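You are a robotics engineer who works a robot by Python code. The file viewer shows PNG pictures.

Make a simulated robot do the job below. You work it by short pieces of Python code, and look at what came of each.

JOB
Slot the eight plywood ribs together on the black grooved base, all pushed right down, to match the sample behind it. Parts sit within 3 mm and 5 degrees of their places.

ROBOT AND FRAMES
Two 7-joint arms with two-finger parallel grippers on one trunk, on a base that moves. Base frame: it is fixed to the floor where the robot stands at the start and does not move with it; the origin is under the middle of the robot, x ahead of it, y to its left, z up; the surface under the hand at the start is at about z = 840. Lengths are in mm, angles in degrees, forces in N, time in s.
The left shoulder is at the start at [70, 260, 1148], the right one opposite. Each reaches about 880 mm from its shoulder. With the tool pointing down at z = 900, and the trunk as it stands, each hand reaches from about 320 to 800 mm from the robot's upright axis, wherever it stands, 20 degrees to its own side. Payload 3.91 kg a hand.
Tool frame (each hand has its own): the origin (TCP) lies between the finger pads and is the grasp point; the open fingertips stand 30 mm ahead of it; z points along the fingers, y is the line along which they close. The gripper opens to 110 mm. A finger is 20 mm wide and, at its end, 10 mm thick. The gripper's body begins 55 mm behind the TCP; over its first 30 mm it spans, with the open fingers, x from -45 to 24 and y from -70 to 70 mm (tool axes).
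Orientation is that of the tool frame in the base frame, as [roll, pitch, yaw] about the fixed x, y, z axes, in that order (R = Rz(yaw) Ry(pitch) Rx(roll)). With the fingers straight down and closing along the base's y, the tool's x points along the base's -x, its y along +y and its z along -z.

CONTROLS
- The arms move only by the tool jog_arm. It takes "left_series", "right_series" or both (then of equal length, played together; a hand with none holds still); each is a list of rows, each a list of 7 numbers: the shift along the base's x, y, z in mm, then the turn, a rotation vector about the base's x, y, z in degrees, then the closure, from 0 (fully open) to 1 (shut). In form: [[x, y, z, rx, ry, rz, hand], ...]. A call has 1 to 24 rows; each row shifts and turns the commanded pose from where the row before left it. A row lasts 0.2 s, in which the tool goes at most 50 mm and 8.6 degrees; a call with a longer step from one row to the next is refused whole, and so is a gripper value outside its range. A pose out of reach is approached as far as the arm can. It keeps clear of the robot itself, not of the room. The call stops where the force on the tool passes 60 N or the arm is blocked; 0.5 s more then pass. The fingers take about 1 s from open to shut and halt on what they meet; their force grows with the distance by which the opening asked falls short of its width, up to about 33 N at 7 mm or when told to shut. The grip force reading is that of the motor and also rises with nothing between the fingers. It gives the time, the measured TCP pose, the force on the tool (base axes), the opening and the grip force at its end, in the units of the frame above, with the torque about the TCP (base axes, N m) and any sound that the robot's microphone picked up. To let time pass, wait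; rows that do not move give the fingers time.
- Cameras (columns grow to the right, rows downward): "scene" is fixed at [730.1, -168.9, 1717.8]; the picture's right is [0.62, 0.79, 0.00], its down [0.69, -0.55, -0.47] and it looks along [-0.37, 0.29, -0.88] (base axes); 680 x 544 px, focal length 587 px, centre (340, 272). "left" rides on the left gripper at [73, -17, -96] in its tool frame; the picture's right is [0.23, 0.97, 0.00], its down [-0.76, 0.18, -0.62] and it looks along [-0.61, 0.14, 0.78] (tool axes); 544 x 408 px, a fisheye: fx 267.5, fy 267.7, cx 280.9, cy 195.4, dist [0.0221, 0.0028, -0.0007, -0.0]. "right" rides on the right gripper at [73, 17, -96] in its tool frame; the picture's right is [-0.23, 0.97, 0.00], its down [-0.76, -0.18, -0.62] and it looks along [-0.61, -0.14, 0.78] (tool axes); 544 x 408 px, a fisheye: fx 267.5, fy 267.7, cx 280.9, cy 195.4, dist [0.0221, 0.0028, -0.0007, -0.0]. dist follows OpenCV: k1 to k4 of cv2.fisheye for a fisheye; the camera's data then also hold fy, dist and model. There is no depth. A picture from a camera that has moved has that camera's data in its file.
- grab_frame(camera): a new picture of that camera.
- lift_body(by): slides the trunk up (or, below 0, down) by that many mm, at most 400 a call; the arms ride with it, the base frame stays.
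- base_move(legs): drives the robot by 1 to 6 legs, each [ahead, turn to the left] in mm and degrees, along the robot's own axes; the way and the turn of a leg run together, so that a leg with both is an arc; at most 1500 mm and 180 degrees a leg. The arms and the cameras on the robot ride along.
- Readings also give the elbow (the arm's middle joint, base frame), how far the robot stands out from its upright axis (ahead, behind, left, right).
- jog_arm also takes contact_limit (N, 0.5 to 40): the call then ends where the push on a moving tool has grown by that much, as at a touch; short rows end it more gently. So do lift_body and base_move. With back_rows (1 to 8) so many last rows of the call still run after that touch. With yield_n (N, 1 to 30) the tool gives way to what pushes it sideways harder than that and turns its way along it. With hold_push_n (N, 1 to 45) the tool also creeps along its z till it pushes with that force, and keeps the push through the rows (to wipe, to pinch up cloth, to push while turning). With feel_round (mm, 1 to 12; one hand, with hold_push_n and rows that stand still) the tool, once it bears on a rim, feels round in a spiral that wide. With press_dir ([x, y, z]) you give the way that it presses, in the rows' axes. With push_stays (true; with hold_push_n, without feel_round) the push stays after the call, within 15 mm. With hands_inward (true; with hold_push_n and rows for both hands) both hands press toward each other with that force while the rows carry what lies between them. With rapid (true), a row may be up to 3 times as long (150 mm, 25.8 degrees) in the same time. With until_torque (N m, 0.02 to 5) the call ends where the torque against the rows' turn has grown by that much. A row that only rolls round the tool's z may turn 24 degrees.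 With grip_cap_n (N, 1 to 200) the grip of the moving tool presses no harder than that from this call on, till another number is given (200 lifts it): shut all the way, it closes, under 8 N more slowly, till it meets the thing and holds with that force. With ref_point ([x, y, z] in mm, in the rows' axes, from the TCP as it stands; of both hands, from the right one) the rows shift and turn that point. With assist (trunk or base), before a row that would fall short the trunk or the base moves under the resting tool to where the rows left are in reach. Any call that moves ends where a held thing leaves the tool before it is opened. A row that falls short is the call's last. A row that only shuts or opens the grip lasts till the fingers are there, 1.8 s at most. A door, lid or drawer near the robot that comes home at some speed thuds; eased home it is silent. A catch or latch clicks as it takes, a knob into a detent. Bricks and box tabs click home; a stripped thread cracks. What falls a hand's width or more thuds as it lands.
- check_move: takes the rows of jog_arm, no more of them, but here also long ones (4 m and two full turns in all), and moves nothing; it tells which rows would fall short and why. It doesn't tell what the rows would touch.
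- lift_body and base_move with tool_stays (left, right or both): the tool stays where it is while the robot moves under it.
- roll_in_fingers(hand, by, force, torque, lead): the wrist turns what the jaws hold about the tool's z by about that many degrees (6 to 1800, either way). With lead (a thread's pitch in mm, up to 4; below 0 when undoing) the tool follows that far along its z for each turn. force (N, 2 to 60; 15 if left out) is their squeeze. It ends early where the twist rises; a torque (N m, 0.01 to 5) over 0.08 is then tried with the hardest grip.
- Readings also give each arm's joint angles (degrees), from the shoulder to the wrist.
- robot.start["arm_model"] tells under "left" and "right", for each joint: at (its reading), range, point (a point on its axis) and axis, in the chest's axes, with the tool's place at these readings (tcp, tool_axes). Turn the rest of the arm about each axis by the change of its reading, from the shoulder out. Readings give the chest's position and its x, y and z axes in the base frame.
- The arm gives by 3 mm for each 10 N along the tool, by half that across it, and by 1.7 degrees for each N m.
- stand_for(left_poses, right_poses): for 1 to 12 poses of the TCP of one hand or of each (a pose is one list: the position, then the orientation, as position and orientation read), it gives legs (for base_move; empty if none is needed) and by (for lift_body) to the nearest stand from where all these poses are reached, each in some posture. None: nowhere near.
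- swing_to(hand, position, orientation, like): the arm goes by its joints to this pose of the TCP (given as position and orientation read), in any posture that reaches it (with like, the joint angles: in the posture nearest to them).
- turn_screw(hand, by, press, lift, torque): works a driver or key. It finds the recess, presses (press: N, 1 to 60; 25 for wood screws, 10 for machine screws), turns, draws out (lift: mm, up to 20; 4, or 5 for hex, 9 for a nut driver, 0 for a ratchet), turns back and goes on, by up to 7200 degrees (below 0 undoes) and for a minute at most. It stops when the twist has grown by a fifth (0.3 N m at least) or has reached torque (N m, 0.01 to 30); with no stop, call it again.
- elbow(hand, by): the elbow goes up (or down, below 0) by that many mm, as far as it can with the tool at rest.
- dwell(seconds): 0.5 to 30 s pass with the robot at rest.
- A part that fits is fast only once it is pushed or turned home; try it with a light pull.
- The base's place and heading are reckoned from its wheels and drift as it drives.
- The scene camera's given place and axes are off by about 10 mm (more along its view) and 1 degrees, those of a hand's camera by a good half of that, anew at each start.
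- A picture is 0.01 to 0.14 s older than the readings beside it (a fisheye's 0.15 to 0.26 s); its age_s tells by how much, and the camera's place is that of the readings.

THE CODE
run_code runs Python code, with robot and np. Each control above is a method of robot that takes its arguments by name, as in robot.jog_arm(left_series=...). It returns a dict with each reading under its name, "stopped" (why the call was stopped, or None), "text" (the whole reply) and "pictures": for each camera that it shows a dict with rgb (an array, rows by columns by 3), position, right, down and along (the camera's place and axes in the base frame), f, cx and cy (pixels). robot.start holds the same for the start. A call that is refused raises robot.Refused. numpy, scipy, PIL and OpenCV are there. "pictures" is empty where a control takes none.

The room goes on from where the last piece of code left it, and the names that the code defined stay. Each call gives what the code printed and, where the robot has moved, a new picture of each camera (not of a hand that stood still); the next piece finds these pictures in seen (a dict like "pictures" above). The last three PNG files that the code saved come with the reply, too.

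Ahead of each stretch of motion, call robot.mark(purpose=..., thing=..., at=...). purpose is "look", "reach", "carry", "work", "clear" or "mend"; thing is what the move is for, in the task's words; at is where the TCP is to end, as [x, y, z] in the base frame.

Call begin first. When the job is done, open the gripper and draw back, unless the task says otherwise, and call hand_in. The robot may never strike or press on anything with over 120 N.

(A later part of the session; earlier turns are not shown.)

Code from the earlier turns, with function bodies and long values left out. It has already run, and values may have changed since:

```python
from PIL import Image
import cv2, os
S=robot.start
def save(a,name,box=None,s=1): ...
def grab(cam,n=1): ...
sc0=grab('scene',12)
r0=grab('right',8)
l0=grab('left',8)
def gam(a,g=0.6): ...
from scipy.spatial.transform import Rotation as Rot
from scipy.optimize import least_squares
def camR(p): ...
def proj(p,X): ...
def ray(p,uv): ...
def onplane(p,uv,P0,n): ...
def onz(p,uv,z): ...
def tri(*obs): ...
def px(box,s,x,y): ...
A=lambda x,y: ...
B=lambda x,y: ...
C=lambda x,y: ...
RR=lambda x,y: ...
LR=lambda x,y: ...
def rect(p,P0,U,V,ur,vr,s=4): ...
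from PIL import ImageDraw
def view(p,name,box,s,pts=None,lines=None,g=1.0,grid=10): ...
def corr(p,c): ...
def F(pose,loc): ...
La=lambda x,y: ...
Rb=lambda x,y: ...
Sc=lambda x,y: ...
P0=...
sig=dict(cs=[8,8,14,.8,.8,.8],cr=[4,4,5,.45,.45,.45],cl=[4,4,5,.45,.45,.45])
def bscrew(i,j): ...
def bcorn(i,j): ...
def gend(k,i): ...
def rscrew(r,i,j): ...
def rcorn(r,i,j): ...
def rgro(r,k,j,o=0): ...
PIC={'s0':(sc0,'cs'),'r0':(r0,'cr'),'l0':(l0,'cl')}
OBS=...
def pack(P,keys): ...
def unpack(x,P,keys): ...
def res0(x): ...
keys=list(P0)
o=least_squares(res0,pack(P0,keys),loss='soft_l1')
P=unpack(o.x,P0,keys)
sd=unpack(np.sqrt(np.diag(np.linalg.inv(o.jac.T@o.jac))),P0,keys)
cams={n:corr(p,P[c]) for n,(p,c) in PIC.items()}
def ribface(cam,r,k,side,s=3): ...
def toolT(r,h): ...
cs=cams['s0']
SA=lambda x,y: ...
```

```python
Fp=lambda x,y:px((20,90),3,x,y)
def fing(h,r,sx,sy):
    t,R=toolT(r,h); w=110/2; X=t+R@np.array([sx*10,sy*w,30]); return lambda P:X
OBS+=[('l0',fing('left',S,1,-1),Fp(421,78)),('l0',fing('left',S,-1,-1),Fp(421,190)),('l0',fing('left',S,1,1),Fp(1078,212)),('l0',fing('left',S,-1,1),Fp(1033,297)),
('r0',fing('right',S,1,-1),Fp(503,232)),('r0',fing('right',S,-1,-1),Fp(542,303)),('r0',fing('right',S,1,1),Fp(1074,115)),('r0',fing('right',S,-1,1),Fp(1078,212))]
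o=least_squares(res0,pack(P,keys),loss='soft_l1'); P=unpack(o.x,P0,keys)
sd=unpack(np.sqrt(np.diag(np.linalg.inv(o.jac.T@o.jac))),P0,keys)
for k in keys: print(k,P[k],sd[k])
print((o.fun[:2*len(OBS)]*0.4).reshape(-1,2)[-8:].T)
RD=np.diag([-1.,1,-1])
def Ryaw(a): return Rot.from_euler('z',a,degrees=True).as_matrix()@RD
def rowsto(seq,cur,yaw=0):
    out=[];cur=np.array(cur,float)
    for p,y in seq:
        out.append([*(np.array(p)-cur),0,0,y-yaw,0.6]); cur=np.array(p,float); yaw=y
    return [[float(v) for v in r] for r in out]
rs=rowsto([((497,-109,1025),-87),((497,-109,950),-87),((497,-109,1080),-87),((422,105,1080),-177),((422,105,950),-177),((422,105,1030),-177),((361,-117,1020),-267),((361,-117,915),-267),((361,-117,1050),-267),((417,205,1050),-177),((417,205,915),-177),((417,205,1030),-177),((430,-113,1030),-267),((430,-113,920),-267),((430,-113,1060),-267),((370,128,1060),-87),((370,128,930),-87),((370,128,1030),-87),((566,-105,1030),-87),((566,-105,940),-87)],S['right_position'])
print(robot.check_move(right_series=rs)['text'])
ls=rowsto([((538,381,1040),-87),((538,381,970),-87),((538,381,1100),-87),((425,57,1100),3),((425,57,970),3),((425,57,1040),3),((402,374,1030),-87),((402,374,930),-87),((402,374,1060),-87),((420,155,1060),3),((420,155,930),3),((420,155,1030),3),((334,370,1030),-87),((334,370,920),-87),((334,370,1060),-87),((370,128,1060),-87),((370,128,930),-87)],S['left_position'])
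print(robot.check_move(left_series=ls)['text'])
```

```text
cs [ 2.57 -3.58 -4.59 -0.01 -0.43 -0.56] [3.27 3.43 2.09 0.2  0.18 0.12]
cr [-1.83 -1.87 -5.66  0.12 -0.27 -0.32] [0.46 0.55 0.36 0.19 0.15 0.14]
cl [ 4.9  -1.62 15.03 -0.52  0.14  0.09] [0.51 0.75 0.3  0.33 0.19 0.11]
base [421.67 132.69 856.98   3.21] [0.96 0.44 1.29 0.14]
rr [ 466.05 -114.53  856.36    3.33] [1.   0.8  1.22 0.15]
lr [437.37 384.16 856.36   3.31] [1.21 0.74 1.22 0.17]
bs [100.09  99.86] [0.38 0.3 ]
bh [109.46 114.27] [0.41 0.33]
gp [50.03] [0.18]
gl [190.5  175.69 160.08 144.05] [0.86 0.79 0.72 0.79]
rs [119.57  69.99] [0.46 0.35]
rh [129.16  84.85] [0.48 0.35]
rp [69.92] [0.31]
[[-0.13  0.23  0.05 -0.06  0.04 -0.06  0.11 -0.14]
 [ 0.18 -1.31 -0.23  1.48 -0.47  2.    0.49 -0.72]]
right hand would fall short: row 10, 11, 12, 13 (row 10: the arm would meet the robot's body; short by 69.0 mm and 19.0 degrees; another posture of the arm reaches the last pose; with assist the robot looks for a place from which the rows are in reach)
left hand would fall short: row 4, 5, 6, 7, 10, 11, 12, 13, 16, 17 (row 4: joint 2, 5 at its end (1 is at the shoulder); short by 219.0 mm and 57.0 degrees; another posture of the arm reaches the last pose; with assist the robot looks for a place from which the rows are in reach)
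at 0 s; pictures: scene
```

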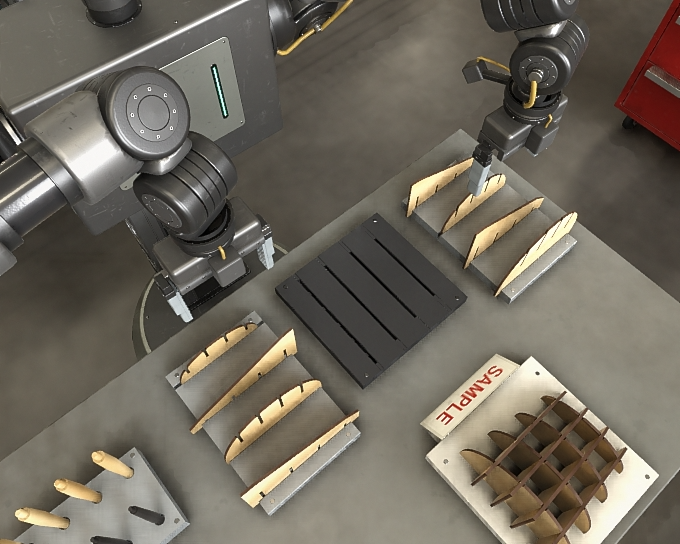

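```python
AM=S['arm_model']
def fk(h,q,chest=None):
    m=AM[h]; R=np.eye(3); t=np.zeros(3); pts=[]
    for i in range(7):
        a=np.array(m['axis'][i]); a=a/np.linalg.norm(a); p=np.array(m['point'][i])
        pts.append(R@p+t)
        Ri=Rot.from_rotvec(a*np.radians(q[i]-m['at'][i])).as_matrix()
        t=t+R@(p-Ri@p); R=R@Ri
    c=np.array(S['chest position']) if chest is None else chest
    return c+R@np.array(m['tcp'])+t, R@np.array(m['tool_axes']).T, c+np.array(pts)
def ik(h,p,R,q0,w=0.02):
    rg=np.array(AM[h]['range'])
    def f(q):
        t,Rq,_=fk(h,q); return np.r_[t-p,np.degrees(Rot.from_matrix(Rq@R.T).as_rotvec())*5,(q-q0)*w]
    o=least_squares(f,np.clip(q0,rg[:,0]+.1,rg[:,1]-.1),bounds=(rg[:,0],rg[:,1]))
    return o.x,np.linalg.norm(o.fun[:6])
q0=np.array(S['left_joint angles'])
rng=np.random.default_rng(0); rg=np.array(AM['left']['range'])
sol=[]
for i in range(120):
    q,e=ik('left',np.array([540,390,1080]),Ryaw(-87),rng.uniform(rg[:,0],rg[:,1]))
    if e<0.5 and q[1]<90:
        path=[fk('left',q0+(q-q0)*s) for s in np.linspace(0,1,21)]
        T=np.array([a[0] for a in path]); tilt=max(np.degrees(np.arccos(-a[1][2,2].clip(-1,1))) for a in path)
        sol.append((np.abs(q-q0).max(),q,path[-1][2][3],T.min(0),T.max(0),tilt))
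for s in sorted(sol,key=lambda s:s[0])[:40]: print(s[1].round(),s[2].round(),s[3].round(),s[4].round(),round(s[5]))
LP=[[542,390,960,180,0,93],[425,57,960,180,0,-177],[425,57,1090,180,0,-177],[332,378,915,180,0,93],[368,130,915,180,0,93]]
RP=[[500,-112,950,180,0,93],[417,207,910,180,0,3],[361,-120,910,180,0,-87]]
print(robot.stand_for(left_poses=LP,right_poses=RP)['text'])
```

```text
[129. -12. 119.  91.  70.  38. 107.] [ 369.  208. 1373.] [-156.  295.  932.] [ 540.  748. 1587.] 134
[ 132.   39. -126.   88.  -84.   31.   43.] [ 313.  479. 1341.] [366. 357. 924.] [ 540.  563. 1092.] 41
[ 132.   39. -126.   88.  -84.   31.   43.] [ 313.  479. 1341.] [366. 357. 924.] [ 540.  563. 1092.] 41
[ 132.   39. -126.   88.  -84.   32.   43.] [ 313.  479. 1341.] [366. 357. 924.] [ 540.  563. 1092.] 41
[ 132.   39. -126.   88.  -84.   31.   43.] [ 313.  479. 1341.] [366. 357. 924.] [ 540.  563. 1092.] 41
[ 132.   39. -126.   88.  -84.   31.   43.] [ 313.  479. 1341.] [366. 357. 924.] [ 540.  563. 1092.] 41
[ 132.   39. -126.   88.  -84.   31.   43.] [ 313.  479. 1341.] [366. 357. 924.] [ 540.  563. 1092.] 41
[ 132.   39. -126.   88.  -84.   31.   43.] [ 313.  479. 1341.] [366. 357. 924.] [ 540.  563. 1092.] 41
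[ 132.   39. -126.   88.  -84.   31.   43.] [ 313.  479. 1341.] [366. 357. 924.] [ 540.  563. 1092.] 41
[ 132.   39. -126.   88.  -84.   31.   43.] [ 313.  479. 1341.] [366. 357. 924.] [ 540.  563. 1092.] 41
[ 132.   39. -126.   88.  -84.   32.   43.] [ 313.  479. 1341.] [366. 357. 924.] [ 540.  563. 1092.] 41
[ 132.   39. -126.   88.  -84.   31.   43.] [ 313.  479. 1341.] [366. 357. 924.] [ 540.  563. 1092.] 41
[ 132.   39. -126.   88.  -84.   31.   43.] [ 313.  479. 1341.] [366. 357. 924.] [ 540.  563. 1092.] 41
[ 132.   39. -126.   88.  -84.   31.   43.] [ 313.  479. 1341.] [366. 357. 924.] [ 540.  563. 1092.] 41
[ 132.   39. -126.   88.  -84.   32.   43.] [ 313.  479. 1341.] [366. 357. 924.] [ 540.  563. 1092.] 41
[ 132.   39. -126.   88.  -84.   31.   43.] [ 313.  479. 1341.] [366. 357. 924.] [ 540.  563. 1092.] 41
[124. -14. 109.  89.  81.  33. 111.] [ 385.  199. 1348.] [-125.  298.  948.] [ 540.  768. 1589.] 138
[122. -14. 106.  88.  84.  31. 112.] [ 390.  198. 1341.] [-115.  300.  952.] [ 540.  773. 1590.] 139
[122. -14. 106.  88.  84.  31. 112.] [ 390.  198. 1341.] [-115.  300.  952.] [ 540.  773. 1590.] 139
[122. -14. 106.  88.  84.  31. 112.] [ 390.  198. 1341.] [-115.  300.  952.] [ 540.  773. 1590.] 139
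[122. -14. 106.  88.  84.  31. 112.] [ 390.  198. 1341.] [-115.  300.  952.] [ 540.  773. 1590.] 139
[122. -14. 106.  88.  84.  31. 112.] [ 390.  198. 1341.] [-115.  300.  952.] [ 540.  773. 1590.] 139
[122. -14. 106.  88.  84.  31. 112.] [ 390.  198. 1341.] [-115.  300.  952.] [ 540.  773. 1590.] 139
[122. -14. 106.  88.  84.  31. 112.] [ 390.  198. 1341.] [-115.  300.  952.] [ 540.  773. 1590.] 139
[122. -14. 106.  88.  84.  31. 112.] [ 390.  198. 1341.] [-115.  300.  952.] [ 540.  773. 1590.] 139
[122. -14. 106.  88.  84.  31. 112.] [ 390.  198. 1341.] [-115.  300.  952.] [ 540.  773. 1589.] 139
[122. -14. 106.  88.  84.  31. 112.] [ 390.  198. 1341.] [-115.  300.  952.] [ 540.  773. 1589.] 139
[133. -10. 127.  93.  61.  41. 104.] [ 355.  219. 1393.] [-180.  292.  917.] [ 540.  730. 1585.] 132
[ 138.   35. -141.   91.  -71.   37.   48.] [ 301.  461. 1371.] [367. 338. 916.] [ 540.  551. 1088.] 46
[141.  -4. 143.  96.  37.  47.  94.] [ 326.  253. 1427.] [-219.  288.  889.] [ 540.  693. 1578.] 128
[143.  -2. 147.  96.  32.  47.  92.] [ 320.  262. 1432.] [-226.  287.  883.] [ 540.  685. 1577.] 127
[143.  -2. 147.  96.  32.  47.  92.] [ 320.  262. 1432.] [-226.  287.  883.] [ 540.  685. 1577.] 127
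[143.  -2. 147.  96.  32.  47.  92.] [ 320.  262. 1432.] [-226.  287.  883.] [ 540.  685. 1577.] 127
[143.  -2. 147.  96.  32.  47.  92.] [ 320.  262. 1432.] [-226.  287.  883.] [ 540.  685. 1577.] 127
[143.  -2. 147.  96.  32.  47.  92.] [ 320.  262. 1432.] [-226.  287.  883.] [ 540.  685. 1577.] 127
[143.  -2. 147.  96.  32.  47.  92.] [ 320.  262. 1432.] [-226.  287.  883.] [ 540.  685. 1577.] 127
[143.  -2. 147.  96.  32.  47.  92.] [ 320.  262. 1432.] [-226.  287.  883.] [ 540.  685. 1577.] 127
[ 141.   33. -147.   92.  -65.   40.   50.] [ 297.  451. 1385.] [368. 322. 913.] [ 540.  544. 1086.] 49
[ 141.   33. -147.   92.  -65.   40.   50.] [ 297.  451. 1385.] [368. 322. 913.] [ 540.  544. 1086.] 49
[ 141.   33. -147.   92.  -65.   40.   50.] [ 297.  450. 1385.] [368. 322. 913.] [ 540.  544. 1086.] 49
legs: [[0.0, -45.0], [-106.1, 0.0], [0.0, 45.0]]
by: 0.0
at 0 s; pictures: scene
```

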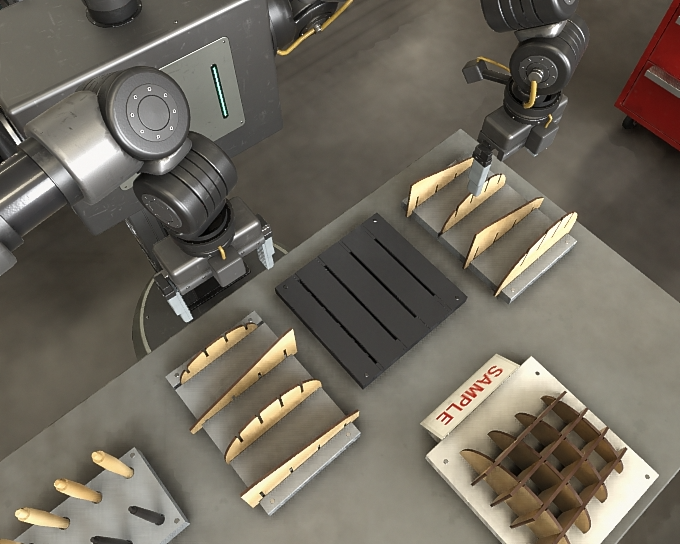

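```python
def ikb(h,p,yaw,q0,base=(0,0,0),dz=0,w=0.02):
    Rb_=Rot.from_euler('z',base[2],degrees=True).as_matrix()
    pl=Rb_.T@(np.array(p,float)-[base[0],base[1],dz])
    return ik(h,pl,Ryaw(yaw-base[2]),q0,w)
T={'R0':(361,-120),'R1':(431,-116),'R2':(501,-112),'R3':(571,-108),'L0':(333,378),'L1':(402,382),'L2':(472,386),'L3':(542,390),
   'G0':(426,58),'G1':(423,108),'G2':(420,158),'G3':(417,208),'X0':(368,130),'X3':(476,136)}
AM['left']['range'][6]=[-900,900]; AM['right']['range'][6]=[-900,900]
def table(h,q0,base,dz):
    out=[]
    for n,xy in T.items():
        es=[ikb(h,(*xy,z),-87,q0,base,dz,0.002)[1] for z in(910,1070)]
        out.append(n+('' if max(es)<1 else '!%d'%max(es)))
    print(h,base,dz,' '.join(out))
qr=np.array(S['right_joint angles']); ql=np.array(S['left_joint angles'])
for dz in(0,140,280):
    table('right',qr,(0,0,0),dz); table('left',np.array([122,20,-90,110,-80,33,60.]),(0,0,0),dz)
for b in[(0,0,20),(0,0,30),(0,0,40)]:
    table('right',qr,b,0); table('right',qr,b,140)
AM['left']['range'][1]=[90,147]
for b in[(0,0,0),(0,0,-20),(0,0,-30),(0,0,-45)]: table('left',ql,b,0)
AM['left']['range'][1]=[-23,147]
for pp in RP: print(robot.stand_for(right_poses=[pp])['text'])
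for pp in LP: print(robot.stand_for(left_poses=[pp])['text'])
```

```text
right (0, 0, 0) 0 R0 R1 R2 R3 L0!171 L1!170 L2!177 L3!192 G0 G1 G2!4 G3!40 X0 X3!1
left (0, 0, 0) 0 R0 R1 R2 R3!18 L0 L1 L2 L3 G0 G1 G2 G3 X0 X3
right (0, 0, 0) 140 R0 R1 R2 R3 L0!171 L1!170 L2!179 L3!196 G0 G1 G2!7 G3!43 X0 X3!1
left (0, 0, 0) 140 R0 R1 R2 R3!20 L0 L1 L2 L3 G0 G1 G2 G3 X0 X3
right (0, 0, 0) 280 R0 R1 R2 R3 L0!169 L1!171 L2!184 L3!206 G0 G1 G2!8 G3!43 X0 X3!5
left (0, 0, 0) 280 R0 R1 R2 R3!23 L0 L1 L2 L3 G0 G1 G2 G3 X0 X3
right (0, 0, 20) 0 R0!39 R1 R2 R3 L0!66 L1!66 L2!75 L3!87 G0 G1 G2 G3 X0 X3
right (0, 0, 20) 140 R0!41 R1 R2 R3 L0!70 L1!68 L2!77 L3!94 G0 G1 G2 G3 X0 X3
right (0, 0, 30) 0 R0!77 R1!23 R2 R3 L0!17 L1!18 L2!23 L3!35 G0 G1 G2 G3 X0 X3
right (0, 0, 30) 140 R0!80 R1!25 R2 R3 L0!19 L1!18 L2!28 L3!40 G0 G1 G2 G3 X0 X3
right (0, 0, 40) 0 R0!112 R1!57 R2 R3 L0 L1 L2 L3!8 G0 G1 G2 G3 X0 X3
right (0, 0, 40) 140 R0!116 R1!60 R2!3 R3 L0 L1 L2 L3!1 G0 G1 G2 G3 X0 X3
left (0, 0, 0) 0 R0!261 R1!259 R2!265 R3!277 L0 L1 L2 L3 G0!124 G1!87 G2!51 G3!15 X0!69 X3!75
left (0, 0, -20) 0 R0!158 R1!141 R2!132 R3!132 L0!31 L1 L2 L3 G0!19 G1 G2!5 G3!12 X0!40 X3
left (0, 0, -30) 0 R0!108 R1!83 R2!66 R3!60 L0!33 L1 L2 L3 G0!8 G1!25 G2!36 G3!40 X0!74 X3
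left (0, 0, -45) 0 R0!42 R1!3 R2 R3 L0!81 L1!34 L2 L3 G0!56 G1!68 G2!71 G3!64 X0!114 X3!27
legs: []
by: 0.0
legs: [[0.0, -90.0], [-75.0, 0.0], [0.0, 90.0]]
by: 0.0
legs: []
by: 0.0
legs: []
by: 0.0
legs: []
by: 0.0
legs: []
by: 0.0
legs: []
by: 0.0
legs: []
by: 0.0
at 0 s; pictures: scene
```

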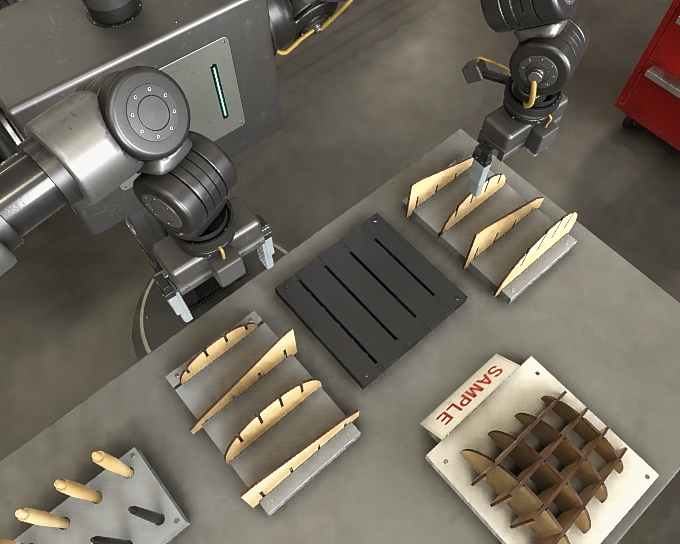

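```python
AM['left']['range'][6]=[-172,172]; AM['right']['range'][6]=[-172,172]
def swingsim(qa,qb):
    path=[fk('left',qa+(qb-qa)*s) for s in np.linspace(0,1,21)]
    T=np.array([a[0] for a in path]); tilt=max(np.degrees(np.arccos(-a[1][2,2].clip(-1,1))) for a in path)
    d=T[-1]-T[0]; s=np.clip((T-T[0])@d/(d@d+1e-9),0,1); dev=np.linalg.norm(T-T[0]-s[:,None]*d,axis=1).max()
    return round(min(T[0,2],T[-1,2])-T[:,2].min()),round(dev),round(tilt),round(T[:,2].min())
for end in [(542,390,1060),(542,390,1100)]:
  qb,e=ik('left',np.array(end),Ryaw(-87),np.array([132,39,-126,88,-84,31,43.]))
  print(qb,e)
  for st in [(447,356,1120),(447,356,1200),(500,450,1150),(447,500,1120),(447,500,1200),(447,560,1150),(380,560,1120),(500,520,1200),(400,620,1120),(540,560,1160)]:
    qa=ql.copy()
    for s in np.linspace(0.1,1,6): qa,e=ik('left',np.array(S['left_position'])*(1-s)+np.array(st)*s,Ryaw(-40*s),qa)
    print(end,st,qa.round(),round(e,1),swingsim(qa,qb))
```

```text
[ 129.59   39.73 -125.98   89.19  -82.33   29.47   44.91] 0.0006609015224094466
(542, 390, 1060) (447, 356, 1120) [-22. 147.  28. 114. -57.  42. 113.] 0.0 (124, 239, 42, 936)
(542, 390, 1060) (447, 356, 1200) [-21. 147.  39. 102. -79.  51.  99.] 0.0 (106, 267, 43, 954)
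(542, 390, 1060) (500, 450, 1150) [-27. 147.  22.  90. -69.  48.  85.] 0.0 (150, 288, 42, 910)
(542, 390, 1060) (447, 500, 1120) [-17. 145.   3. 101. -54.  46.  88.] 0.0 (162, 222, 42, 898)
(542, 390, 1060) (447, 500, 1200) [-17. 147.  12.  88. -75.  54.  71.] 0.0 (144, 275, 43, 916)
(542, 390, 1060) (447, 560, 1150) [-18. 147.  -4.  89. -56.  53.  74.] 0.0 (176, 261, 43, 884)
(542, 390, 1060) (380, 560, 1120) [ -6. 140.  -7. 104. -59.  44.  76.] 0.0 (163, 206, 40, 897)
(542, 390, 1060) (500, 520, 1200) [-28. 147.  19.  71. -84.  52.  59.] 8.3 (161, 323, 42, 899)
(542, 390, 1060) (400, 620, 1120) [-13. 142. -14.  90. -55.  49.  67.] 0.0 (192, 242, 41, 868)
(542, 390, 1060) (540, 560, 1160) [-40. 147.  19.  56. -84.  53.  50.] 9.7 (189, 353, 41, 871)
[ 134.46   36.72 -129.37   85.64  -84.     34.73   41.49] 0.0016064836684989011
(542, 390, 1100) (447, 356, 1120) [-22. 147.  28. 114. -57.  42. 113.] 0.0 (152, 239, 45, 948)
(542, 390, 1100) (447, 356, 1200) [-21. 147.  39. 102. -79.  51.  99.] 0.0 (131, 268, 47, 969)
(542, 390, 1100) (500, 450, 1150) [-27. 147.  22.  90. -69.  48.  85.] 0.0 (179, 284, 45, 921)
(542, 390, 1100) (447, 500, 1120) [-17. 145.   3. 101. -54.  46.  88.] 0.0 (192, 215, 45, 908)
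(542, 390, 1100) (447, 500, 1200) [-17. 147.  12.  88. -75.  54.  71.] 0.0 (173, 274, 46, 927)
(542, 390, 1100) (447, 560, 1150) [-18. 147.  -4.  89. -56.  53.  74.] 0.0 (206, 259, 46, 894)
(542, 390, 1100) (380, 560, 1120) [ -6. 140.  -7. 104. -59.  44.  76.] 0.0 (195, 211, 43, 905)
(542, 390, 1100) (500, 520, 1200) [-28. 147.  19.  71. -84.  52.  59.] 8.3 (191, 320, 45, 909)
(542, 390, 1100) (400, 620, 1120) [-13. 142. -14.  90. -55.  49.  67.] 0.0 (225, 246, 44, 875)
(542, 390, 1100) (540, 560, 1160) [-40. 147.  19.  56. -84.  53.  50.] 9.7 (220, 349, 44, 880)
at 0 s; pictures: none, as the robot has not moved
```

```python
for dz in(120,180,230,275):
  for end in [(542,390,1050),(402,382,1040)]:
    sols=[]
    for i in range(60):
        q,e=ik('left',np.array(end)-[0,0,dz],Ryaw(-87),rng.uniform([0,-20,-147,40,-84,0,-100],[170,90,30,140,30,115,170]))
        if e<0.5 and q[1]<90 and all(np.abs(q-s).max()>10 for s in sols): sols.append(q)
    for q in sorted(sols,key=lambda q:q[0]):
        print(dz,end,q.round(),(fk('left',q)[2][3]+[0,0,dz]).round(),swingsim(ql,q))
```

```text
120 (542, 390, 1050) [101. -17.  99.  92.  84.  10. 108.] [ 434.  180. 1334.] (50, 699, 154, 880)
120 (542, 390, 1050) [ 106.   47. -107.   92.  -84.   10.   47.] [ 342.  516. 1334.] (67, 240, 29, 863)
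120 (542, 390, 1050) [ 113.   44. -122.   94.  -74.   16.   50.] [ 340.  507. 1368.] (75, 231, 33, 855)
120 (542, 390, 1050) [ 125.   37. -147.   97.  -53.   23.   57.] [ 341.  473. 1427.] (89, 212, 43, 841)
120 (542, 390, 1050) [126.  -3. 147.  99.  32.  28.  90.] [ 391.  261. 1468.] (108, 760, 137, 822)
120 (402, 382, 1040) [102. -22.  97. 129.  82.   7.  76.] [ 425.  149. 1337.] (20, 647, 141, 900)
120 (402, 382, 1040) [ 109.   61. -107.  128.  -84.    7.   70.] [ 271.  577. 1327.] (29, 190, 24, 891)
120 (402, 382, 1040) [ 117.   59. -118.  129.  -78.    7.   70.] [ 270.  572. 1352.] (33, 189, 27, 887)
120 (402, 382, 1040) [ 123.   57. -129.  129.  -71.    8.   70.] [ 269.  565. 1376.] (37, 187, 30, 883)
120 (402, 382, 1040) [124. -13. 129. 129.  47.   9.  75.] [ 391.  200. 1459.] (49, 705, 136, 871)
120 (402, 382, 1040) [ 133.   50. -147.  129.  -58.    8.   71.] [ 272.  541. 1424.] (44, 176, 36, 876)
180 (542, 390, 1050) [ 93. -17.  97.  90.  84.   2. 110.] [ 440.  180. 1340.] (30, 693, 160, 840)
180 (542, 390, 1050) [ 94.  47. -99.  90. -84.   2.  45.] [ 347.  519. 1340.] (43, 248, 24, 827)
180 (542, 390, 1050) [ 104.   45. -118.   92.  -72.    9.   49.] [ 350.  510. 1384.] (52, 236, 30, 818)
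180 (542, 390, 1050) [ 113.   41. -136.   95.  -58.   15.   54.] [ 354.  492. 1424.] (62, 225, 36, 808)
180 (542, 390, 1050) [114.  -7. 137.  96.  44.  19.  96.] [ 424.  234. 1460.] (66, 754, 144, 804)
180 (542, 390, 1050) [ 118.   37. -147.   96.  -49.   18.   58.] [ 359.  474. 1450.] (70, 215, 41, 800)
180 (402, 382, 1040) [ 91. -21.  97. 126.  84.  -3.  79.] [ 433.  152. 1333.] (12, 648, 148, 848)
180 (402, 382, 1040) [ 93.  61. -99. 126. -84.  -3.  67.] [ 278.  578. 1333.] (14, 202, 18, 846)
180 (402, 382, 1040) [ 104.   60. -115.  126.  -76.   -2.   68.] [ 281.  573. 1366.] (18, 201, 22, 842)
180 (402, 382, 1040) [106. -17. 117. 126.  63.  -1.  78.] [ 429.  175. 1413.] (19, 689, 144, 841)
180 (402, 382, 1040) [ 111.   58. -125.  126.  -69.   -1.   68.] [ 285.  567. 1390.] (22, 197, 25, 838)
180 (402, 382, 1040) [113. -13. 129. 127.  50.   0.  77.] [ 421.  203. 1457.] (30, 711, 141, 830)
180 (402, 382, 1040) [ 117.   55. -136.  126.  -63.   -1.   68.] [ 290.  557. 1415.] (26, 194, 29, 834)
180 (402, 382, 1040) [ 123.   50. -147.  127.  -54.   -0.   69.] [ 298.  540. 1445.] (31, 186, 33, 829)
230 (542, 390, 1050) [ 83.  47. -91.  86. -84.  -4.  42.] [ 348.  517. 1344.] (27, 255, 20, 793)
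230 (542, 390, 1050) [  89.   47. -101.   88.  -78.   -0.   44.] [ 351.  516. 1366.] (31, 251, 23, 789)
230 (542, 390, 1050) [ 90. -16. 104.  88.  76.   1. 111.] [ 441.  186. 1371.] (22, 704, 162, 798)
230 (542, 390, 1050) [  95.   46. -112.   89.  -71.    4.   46.] [ 354.  511. 1389.] (36, 245, 26, 784)
230 (542, 390, 1050) [ 105.   41. -133.   92.  -57.   10.   52.] [ 364.  493. 1435.] (48, 231, 34, 772)
230 (542, 390, 1050) [ 111.   36. -147.   93.  -45.   14.   57.] [ 373.  471. 1466.] (58, 219, 39, 762)
230 (402, 382, 1040) [ 79.  61. -90. 122. -84. -10.  63.] [ 277.  576. 1336.] (4, 211, 14, 806)
230 (402, 382, 1040) [ 84. -21.  98. 122.  84. -10.  83.] [ 430.  153. 1336.] (6, 652, 154, 804)
230 (402, 382, 1040) [  86.   60. -102.  122.  -78.   -9.   64.] [ 282.  575. 1358.] (7, 210, 16, 803)
230 (402, 382, 1040) [  94.   59. -114.  122.  -72.   -8.   64.] [ 288.  571. 1382.] (10, 209, 20, 800)
230 (402, 382, 1040) [ 102.   57. -124.  122.  -66.   -8.   65.] [ 295.  565. 1406.] (13, 206, 23, 797)
230 (402, 382, 1040) [103. -14. 127. 123.  55.  -6.  80.] [ 437.  195. 1443.] (16, 710, 147, 794)
230 (402, 382, 1040) [ 114.   49. -147.  123.  -50.   -6.   67.] [ 317.  537. 1460.] (23, 193, 31, 787)
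275 (542, 390, 1050) [ 74.  46. -82.  81. -84. -11.  37.] [ 345.  510. 1346.] (15, 265, 18, 760)
275 (542, 390, 1050) [ 78. -16.  91.  81.  84. -11. 118.] [ 433.  186. 1346.] (13, 681, 170, 762)
275 (542, 390, 1050) [  86.   45. -106.   85.  -71.   -1.   43.] [ 355.  509. 1393.] (24, 254, 23, 751)
275 (542, 390, 1050) [  92.   44. -118.   86.  -64.    3.   46.] [ 362.  502. 1419.] (30, 246, 27, 745)
275 (542, 390, 1050) [  98.   41. -130.   88.  -55.    7.   50.] [ 370.  491. 1444.] (37, 237, 31, 738)
275 (542, 390, 1050) [100.  -7. 135.  89.  46.  11. 101.] [ 445.  235. 1469.] (36, 758, 152, 739)
275 (542, 390, 1050) [ 103.   37. -142.   89.  -46.   11.   55.] [ 380.  474. 1469.] (46, 228, 36, 729)
275 (542, 390, 1050) [105.  -2. 147.  91.  33.  14.  95.] [ 442.  265. 1495.] (47, 775, 148, 728)
275 (402, 382, 1040) [ 66.  59. -82. 117. -84. -17.  58.] [ 270.  571. 1336.] (0, 218, 10, 765)
275 (402, 382, 1040) [  78.   59. -100.  117.  -75.  -14.   59.] [ 282.  571. 1372.] (2, 218, 14, 763)
275 (402, 382, 1040) [  86.   58. -111.  118.  -69.  -13.   60.] [ 291.  568. 1394.] (4, 216, 17, 761)
275 (402, 382, 1040) [  94.   56. -124.  118.  -61.  -12.   61.] [ 303.  560. 1421.] (8, 213, 21, 757)
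275 (402, 382, 1040) [ 100.   53. -134.  118.  -55.  -11.   63.] [ 315.  550. 1444.] (11, 207, 25, 754)
275 (402, 382, 1040) [106.  -2. 147. 119.  33.  -8.  79.] [ 440.  263. 1505.] (20, 753, 146, 745)
275 (402, 382, 1040) [ 106.   48. -147.  119.  -45.  -10.   64.] [ 331.  531. 1473.] (17, 199, 30, 748)
at 0 s; pictures: none, as the robot has not moved
```

```python
dz=140
qb,e=ik('left',np.array([402,382,1060-dz]),Ryaw(-86.7),np.array([120,58,-124,129,-74,8,70.]))
print(qb,e,swingsim(ql,qb))
hull=np.array([[x,y,30] for x in(-10,10) for y in(-65,65)]+[[x,y,-55] for x in(-45,24) for y in(-70,70)]+[[95,-17,-80]])
for s in np.linspace(0,1,11):
    t,R,pts=fk('left',ql+(qb-ql)*s); H=t+hull@R.T+[0,0,dz]
    print(round(s,1),(t+[0,0,dz]).round(),H[H[:,2].argmin()].round(),(pts[3]+[0,0,dz]).round())
print(onz(sc0,np.array([628,125.]),0),Rot.from_matrix(Ryaw(-86.7)).as_euler('xyz',degrees=True))
```

```text
[ 120.33   58.   -124.03  128.65  -74.37    7.42   70.25] 5.674250722928337e-05 (35, 188, 28, 885)
0.0 [ 446.  357. 1200.] [ 456.  422. 1169.] [ 239.  465. 1559.]
0.1 [ 416.  450. 1219.] [ 402.  513. 1187.] [ 158.  517. 1554.]
0.2 [ 374.  511. 1206.] [ 360.  571. 1169.] [  90.  561. 1519.]
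0.3 [ 341.  535. 1167.] [ 330.  592. 1124.] [  45.  597. 1464.]
0.4 [ 327.  525. 1118.] [ 322.  578. 1069.] [  29.  622. 1399.]
0.5 [ 331.  490. 1073.] [ 337.  539. 1020.] [  44.  636. 1339.]
0.6 [ 345.  442. 1043.] [364. 486. 989.] [  83.  640. 1295.]
0.7 [ 360.  396. 1028.] [394. 434. 976.] [ 137.  635. 1277.]
0.8 [ 374.  366. 1025.] [421. 396. 980.] [ 194.  620. 1287.]
0.9 [ 387.  360. 1035.] [445. 382. 997.] [ 241.  597. 1325.]
1.0 [ 402.  382. 1060.] [ 466.  396. 1030.] [ 270.  568. 1385.]
[ 187.24 1666.13    0.  ] [180.    0.   93.3]
at 0 s; pictures: none, as the robot has not moved
```

```python
LOG=[]
def keep(r):
    global last
    last={k:v for k,v in r.items() if k!='pictures'}; LOG.append(last); return r
SH={'l0':dict(l0,hand='left',rd=S),'r0':dict(r0,hand='right',rd=S),'s0':dict(sc0,hand='scene',rd=S)}
def shot(name,cam,n=4):
    p=grab(cam,n); p['hand']=cam; p['rd']=dict(last); SH[name]=p; return p
robot.mark(purpose='reach',thing='arched plywood rib in the left rack',at=[402,382,1060])
r=keep(robot.lift_body(by=140,tool_stays='right')); print(r['text'])
shot('l1','left'); shot('s1','scene',8)
r=keep(robot.swing_to(hand='left',position=[402,382,1060],orientation=[180,0,93.3],like=[float(v) for v in qb])); print(r['text'])
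shot('l2','left')
save(SH['l1']['rgb'],'a.png',s=2)
```

```text
time_s: 2.9
left_position: [446.8, 357.5, 1199.0]
left_orientation: [180.0, 0.0, -180.0]
left_wrist_force: [-0.2, -0.4, -0.5]
left_wrist_torque: [0.01, 0.02, -0.02]
left_grip_width: 109.7
left_finger_force: 0.1
left_joint angles: [-27.1, 145.3, 25.3, 118.8, -51.2, 33.2, 156.8]
left_elbow: [238.9, 464.7, 1557.8]
right_position: [379.7, -75.8, 1091.9]
right_orientation: [-180.0, 0.0, -180.0]
right_wrist_force: [0.2, -0.3, 0.7]
right_wrist_torque: [0.05, 0.0, -0.01]
right_grip_width: 110.2
right_finger_force: 0.0
right_joint angles: [106.4, 11.4, -93.9, 127.7, -79.5, 12.3, -153.2]
right_elbow: [430.8, -304.4, 1392.6]
trunk travel left (down, up): [-798.0, 142.0]
robot x, y, heading: [0.6, 1.1, 0.1]
stands out: [509.0, 284.0, 545.0, 374.0]
chest position: [-0.9, -0.3, 1287.1]
chest axes: [[1.0, 0.0, -0.0002], [0.0, 1.0, -0.0002], [0.0002, 0.0002, 1.0]]
time_s: 8.2
left_position: [402.2, 382.1, 1059.5]
left_orientation: [-180.0, -0.1, 93.3]
left_wrist_force: [-0.8, -0.7, -0.5]
left_wrist_torque: [-0.04, 0.0, 0.01]
left_grip_width: 109.7
left_finger_force: 0.0
left_joint angles: [117.3, 59.1, -119.7, 128.7, -77.1, 7.0, 70.1]
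left_elbow: [269.0, 571.0, 1375.1]
right_position: [378.8, -76.5, 1092.2]
right_orientation: [-180.0, 0.0, -180.0]
right_wrist_force: [0.2, -0.1, 0.7]
right_wrist_torque: [0.01, 0.03, -0.01]
right_grip_width: 110.2
right_finger_force: 0.0
right_joint angles: [106.4, 11.5, -94.0, 127.8, -79.5, 12.2, -153.1]
right_elbow: [430.8, -304.4, 1392.6]
trunk travel left (down, up): [-798.0, 142.0]
robot x, y, heading: [0.6, 1.1, 0.1]
stands out: [509.0, 284.0, 646.0, 375.0]
chest position: [0.5, 0.3, 1288.4]
chest axes: [[1.0, 0.0, -0.0002], [0.0, 1.0, -0.0001], [0.0002, 0.0001, 1.0]]
at 8 s; pictures: scene, left, a.png
```

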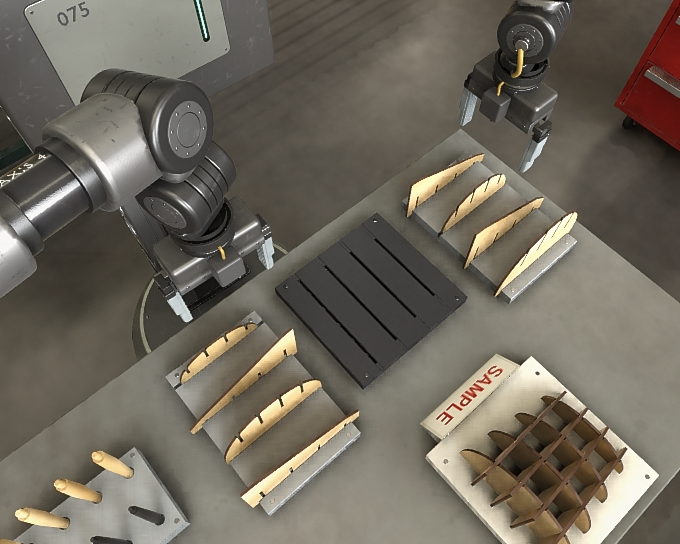

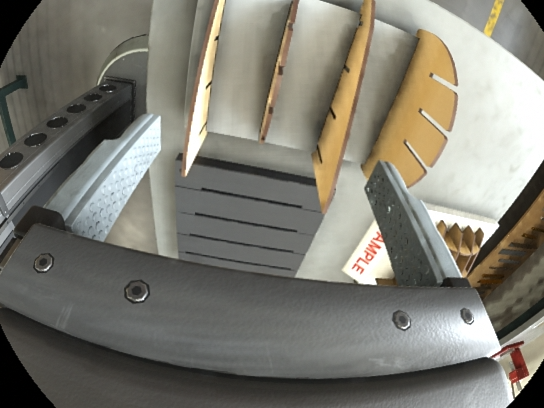

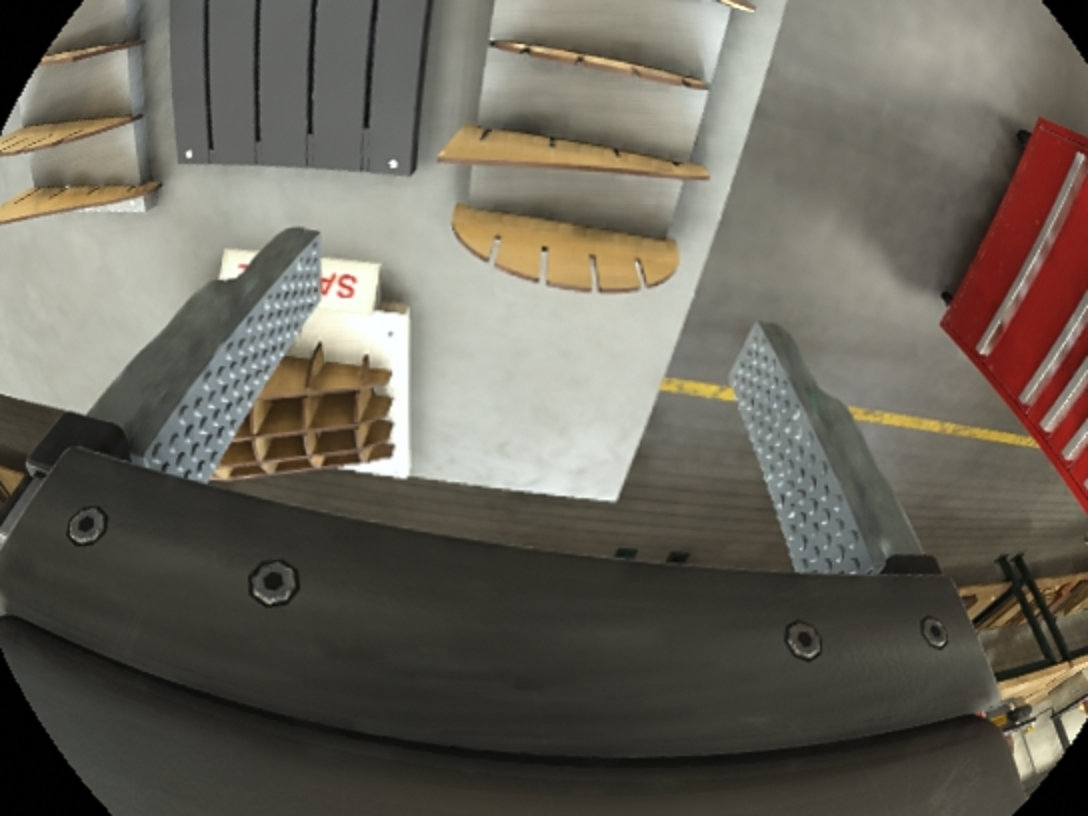

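```python
shot('s2','scene',8); shot('r1','right')
for n in('l0','l1','l2','r0','r1'):
    p=SH[n]; t,R=toolT(p['rd'],p['hand']); print(n,p['position'],R.T@(p['position']-t),(R.T@camR(p)).T.round(4).tolist())
print(seen['left']['position'])
ls=rowsto([((402,382,925),-87),((402,382,1060),-87),((420,158,1060),3),((420,158,930),3),((420,158,1030),3),((542,390,1040),-87),((542,390,960),-87),((542,390,1090),-87),((425,57,1090),3),((425,57,960),3),((425,57,1030),3),((333,378,1030),-87),((333,378,910),-87),((333,378,1050),-87),((368,130,1050),-87),((368,130,920),-87)],last['left_position'],-86.7)
rs=rowsto([((571,-108,1030),-87)]*len(ls),last['right_position'])
print(robot.check_move(left_series=ls,right_series=rs)['text'])
ls=rowsto([((425,57,1030),3),((361,-120,1020),-87),((361,-120,905),-87),((361,-120,1050),-87),((417,208,1050),3),((417,208,905),3)],last['left_position'],-86.7)
rs=rowsto([((571,-108,1030),-87)]*len(ls),last['right_position'])
print(robot.check_move(left_series=ls,right_series=rs)['text'])
cams={n:corr(p,P[c]) for n,(p,c) in PIC.items()}
def ribface(cam,r,k,side,s=6):
    O=F(P[r],[(k-1.5)*P['rp'][0]+side*2,0,0]); U=F(P[r],[0,-1,0])-F(P[r],[0,0,0])
    im=rect(cam,O,U,[0,0,-1],(-110,110),(-125,20),s).copy()
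    for u in range(-100,101,10): cv2.line(im,(int((u+110)*s),0),(int((u+110)*s),10 if u else 30),(0,255,255),1)
    for v in range(-10,121,10): cv2.line(im,(0,int((125-v)*s)),(10,int((125-v)*s)),(0,255,255),1); cv2.putText(im,str(v),(12,int((125-v)*s)+4),0,0.35,(0,255,255))
    return im
save(ribface(cams['l0'],'lr',3,-1),'a.png'); save(ribface(cams['l0'],'lr',2,-1),'b.png');save(ribface(cams['s0'],'rr',1,1),'c.png')
```

```text
l0 [ 375.8  340.2 1155.1] [ 71.4 -16.1 -95.2] [[0.2278, 0.9737, 0.0012], [-0.7621, 0.179, -0.6223], [-0.6061, 0.1408, 0.7828]]
l1 [ 375.7  340.9 1295.8] [ 71.1 -16.6 -96.8] [[0.2269, 0.9739, 0.0009], [-0.7624, 0.1782, -0.6221], [-0.606, 0.1405, 0.783]]
l2 [ 381.1  453.8 1156.9] [ 72.97 -16.94 -97.27] [[0.2266, 0.974, -0.001], [-0.7619, 0.1767, -0.6231], [-0.6067, 0.1419, 0.7822]]
r0 [ 307.5  -58.1 1188.7] [ 70.6  18.4 -95.2] [[-0.2267, 0.974, 0.0001], [-0.7616, -0.1773, -0.6234], [-0.6071, -0.1414, 0.7819]]
r1 [ 307.5  -58.1 1188.7] [ 71.3  18.4 -96.5] [[-0.2267, 0.974, 0.0002], [-0.7617, -0.1771, -0.6232], [-0.607, -0.1414, 0.782]]
[ 381.1  453.8 1156.9]
left hand would fall short: row 3, 4, 5, 6, 9, 10, 11, 12, 15 (row 3: joint 5, 7 at its end (1 is at the shoulder); short by 42.0 mm and 17.0 degrees; another posture of the arm reaches the last pose; with assist the robot looks for a place from which the rows are in reach)
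left hand would fall short: row 1, 2, 5, 6 (row 1: joint 5, 7 at its end (1 is at the shoulder); short by 81.0 mm and 22.0 degrees; the last pose is in reach with the trunk moved by -50.0 mm; with assist the robot looks for a place from which the rows are in reach)
at 8 s; pictures: scene, a.png, b.png, c.png
```

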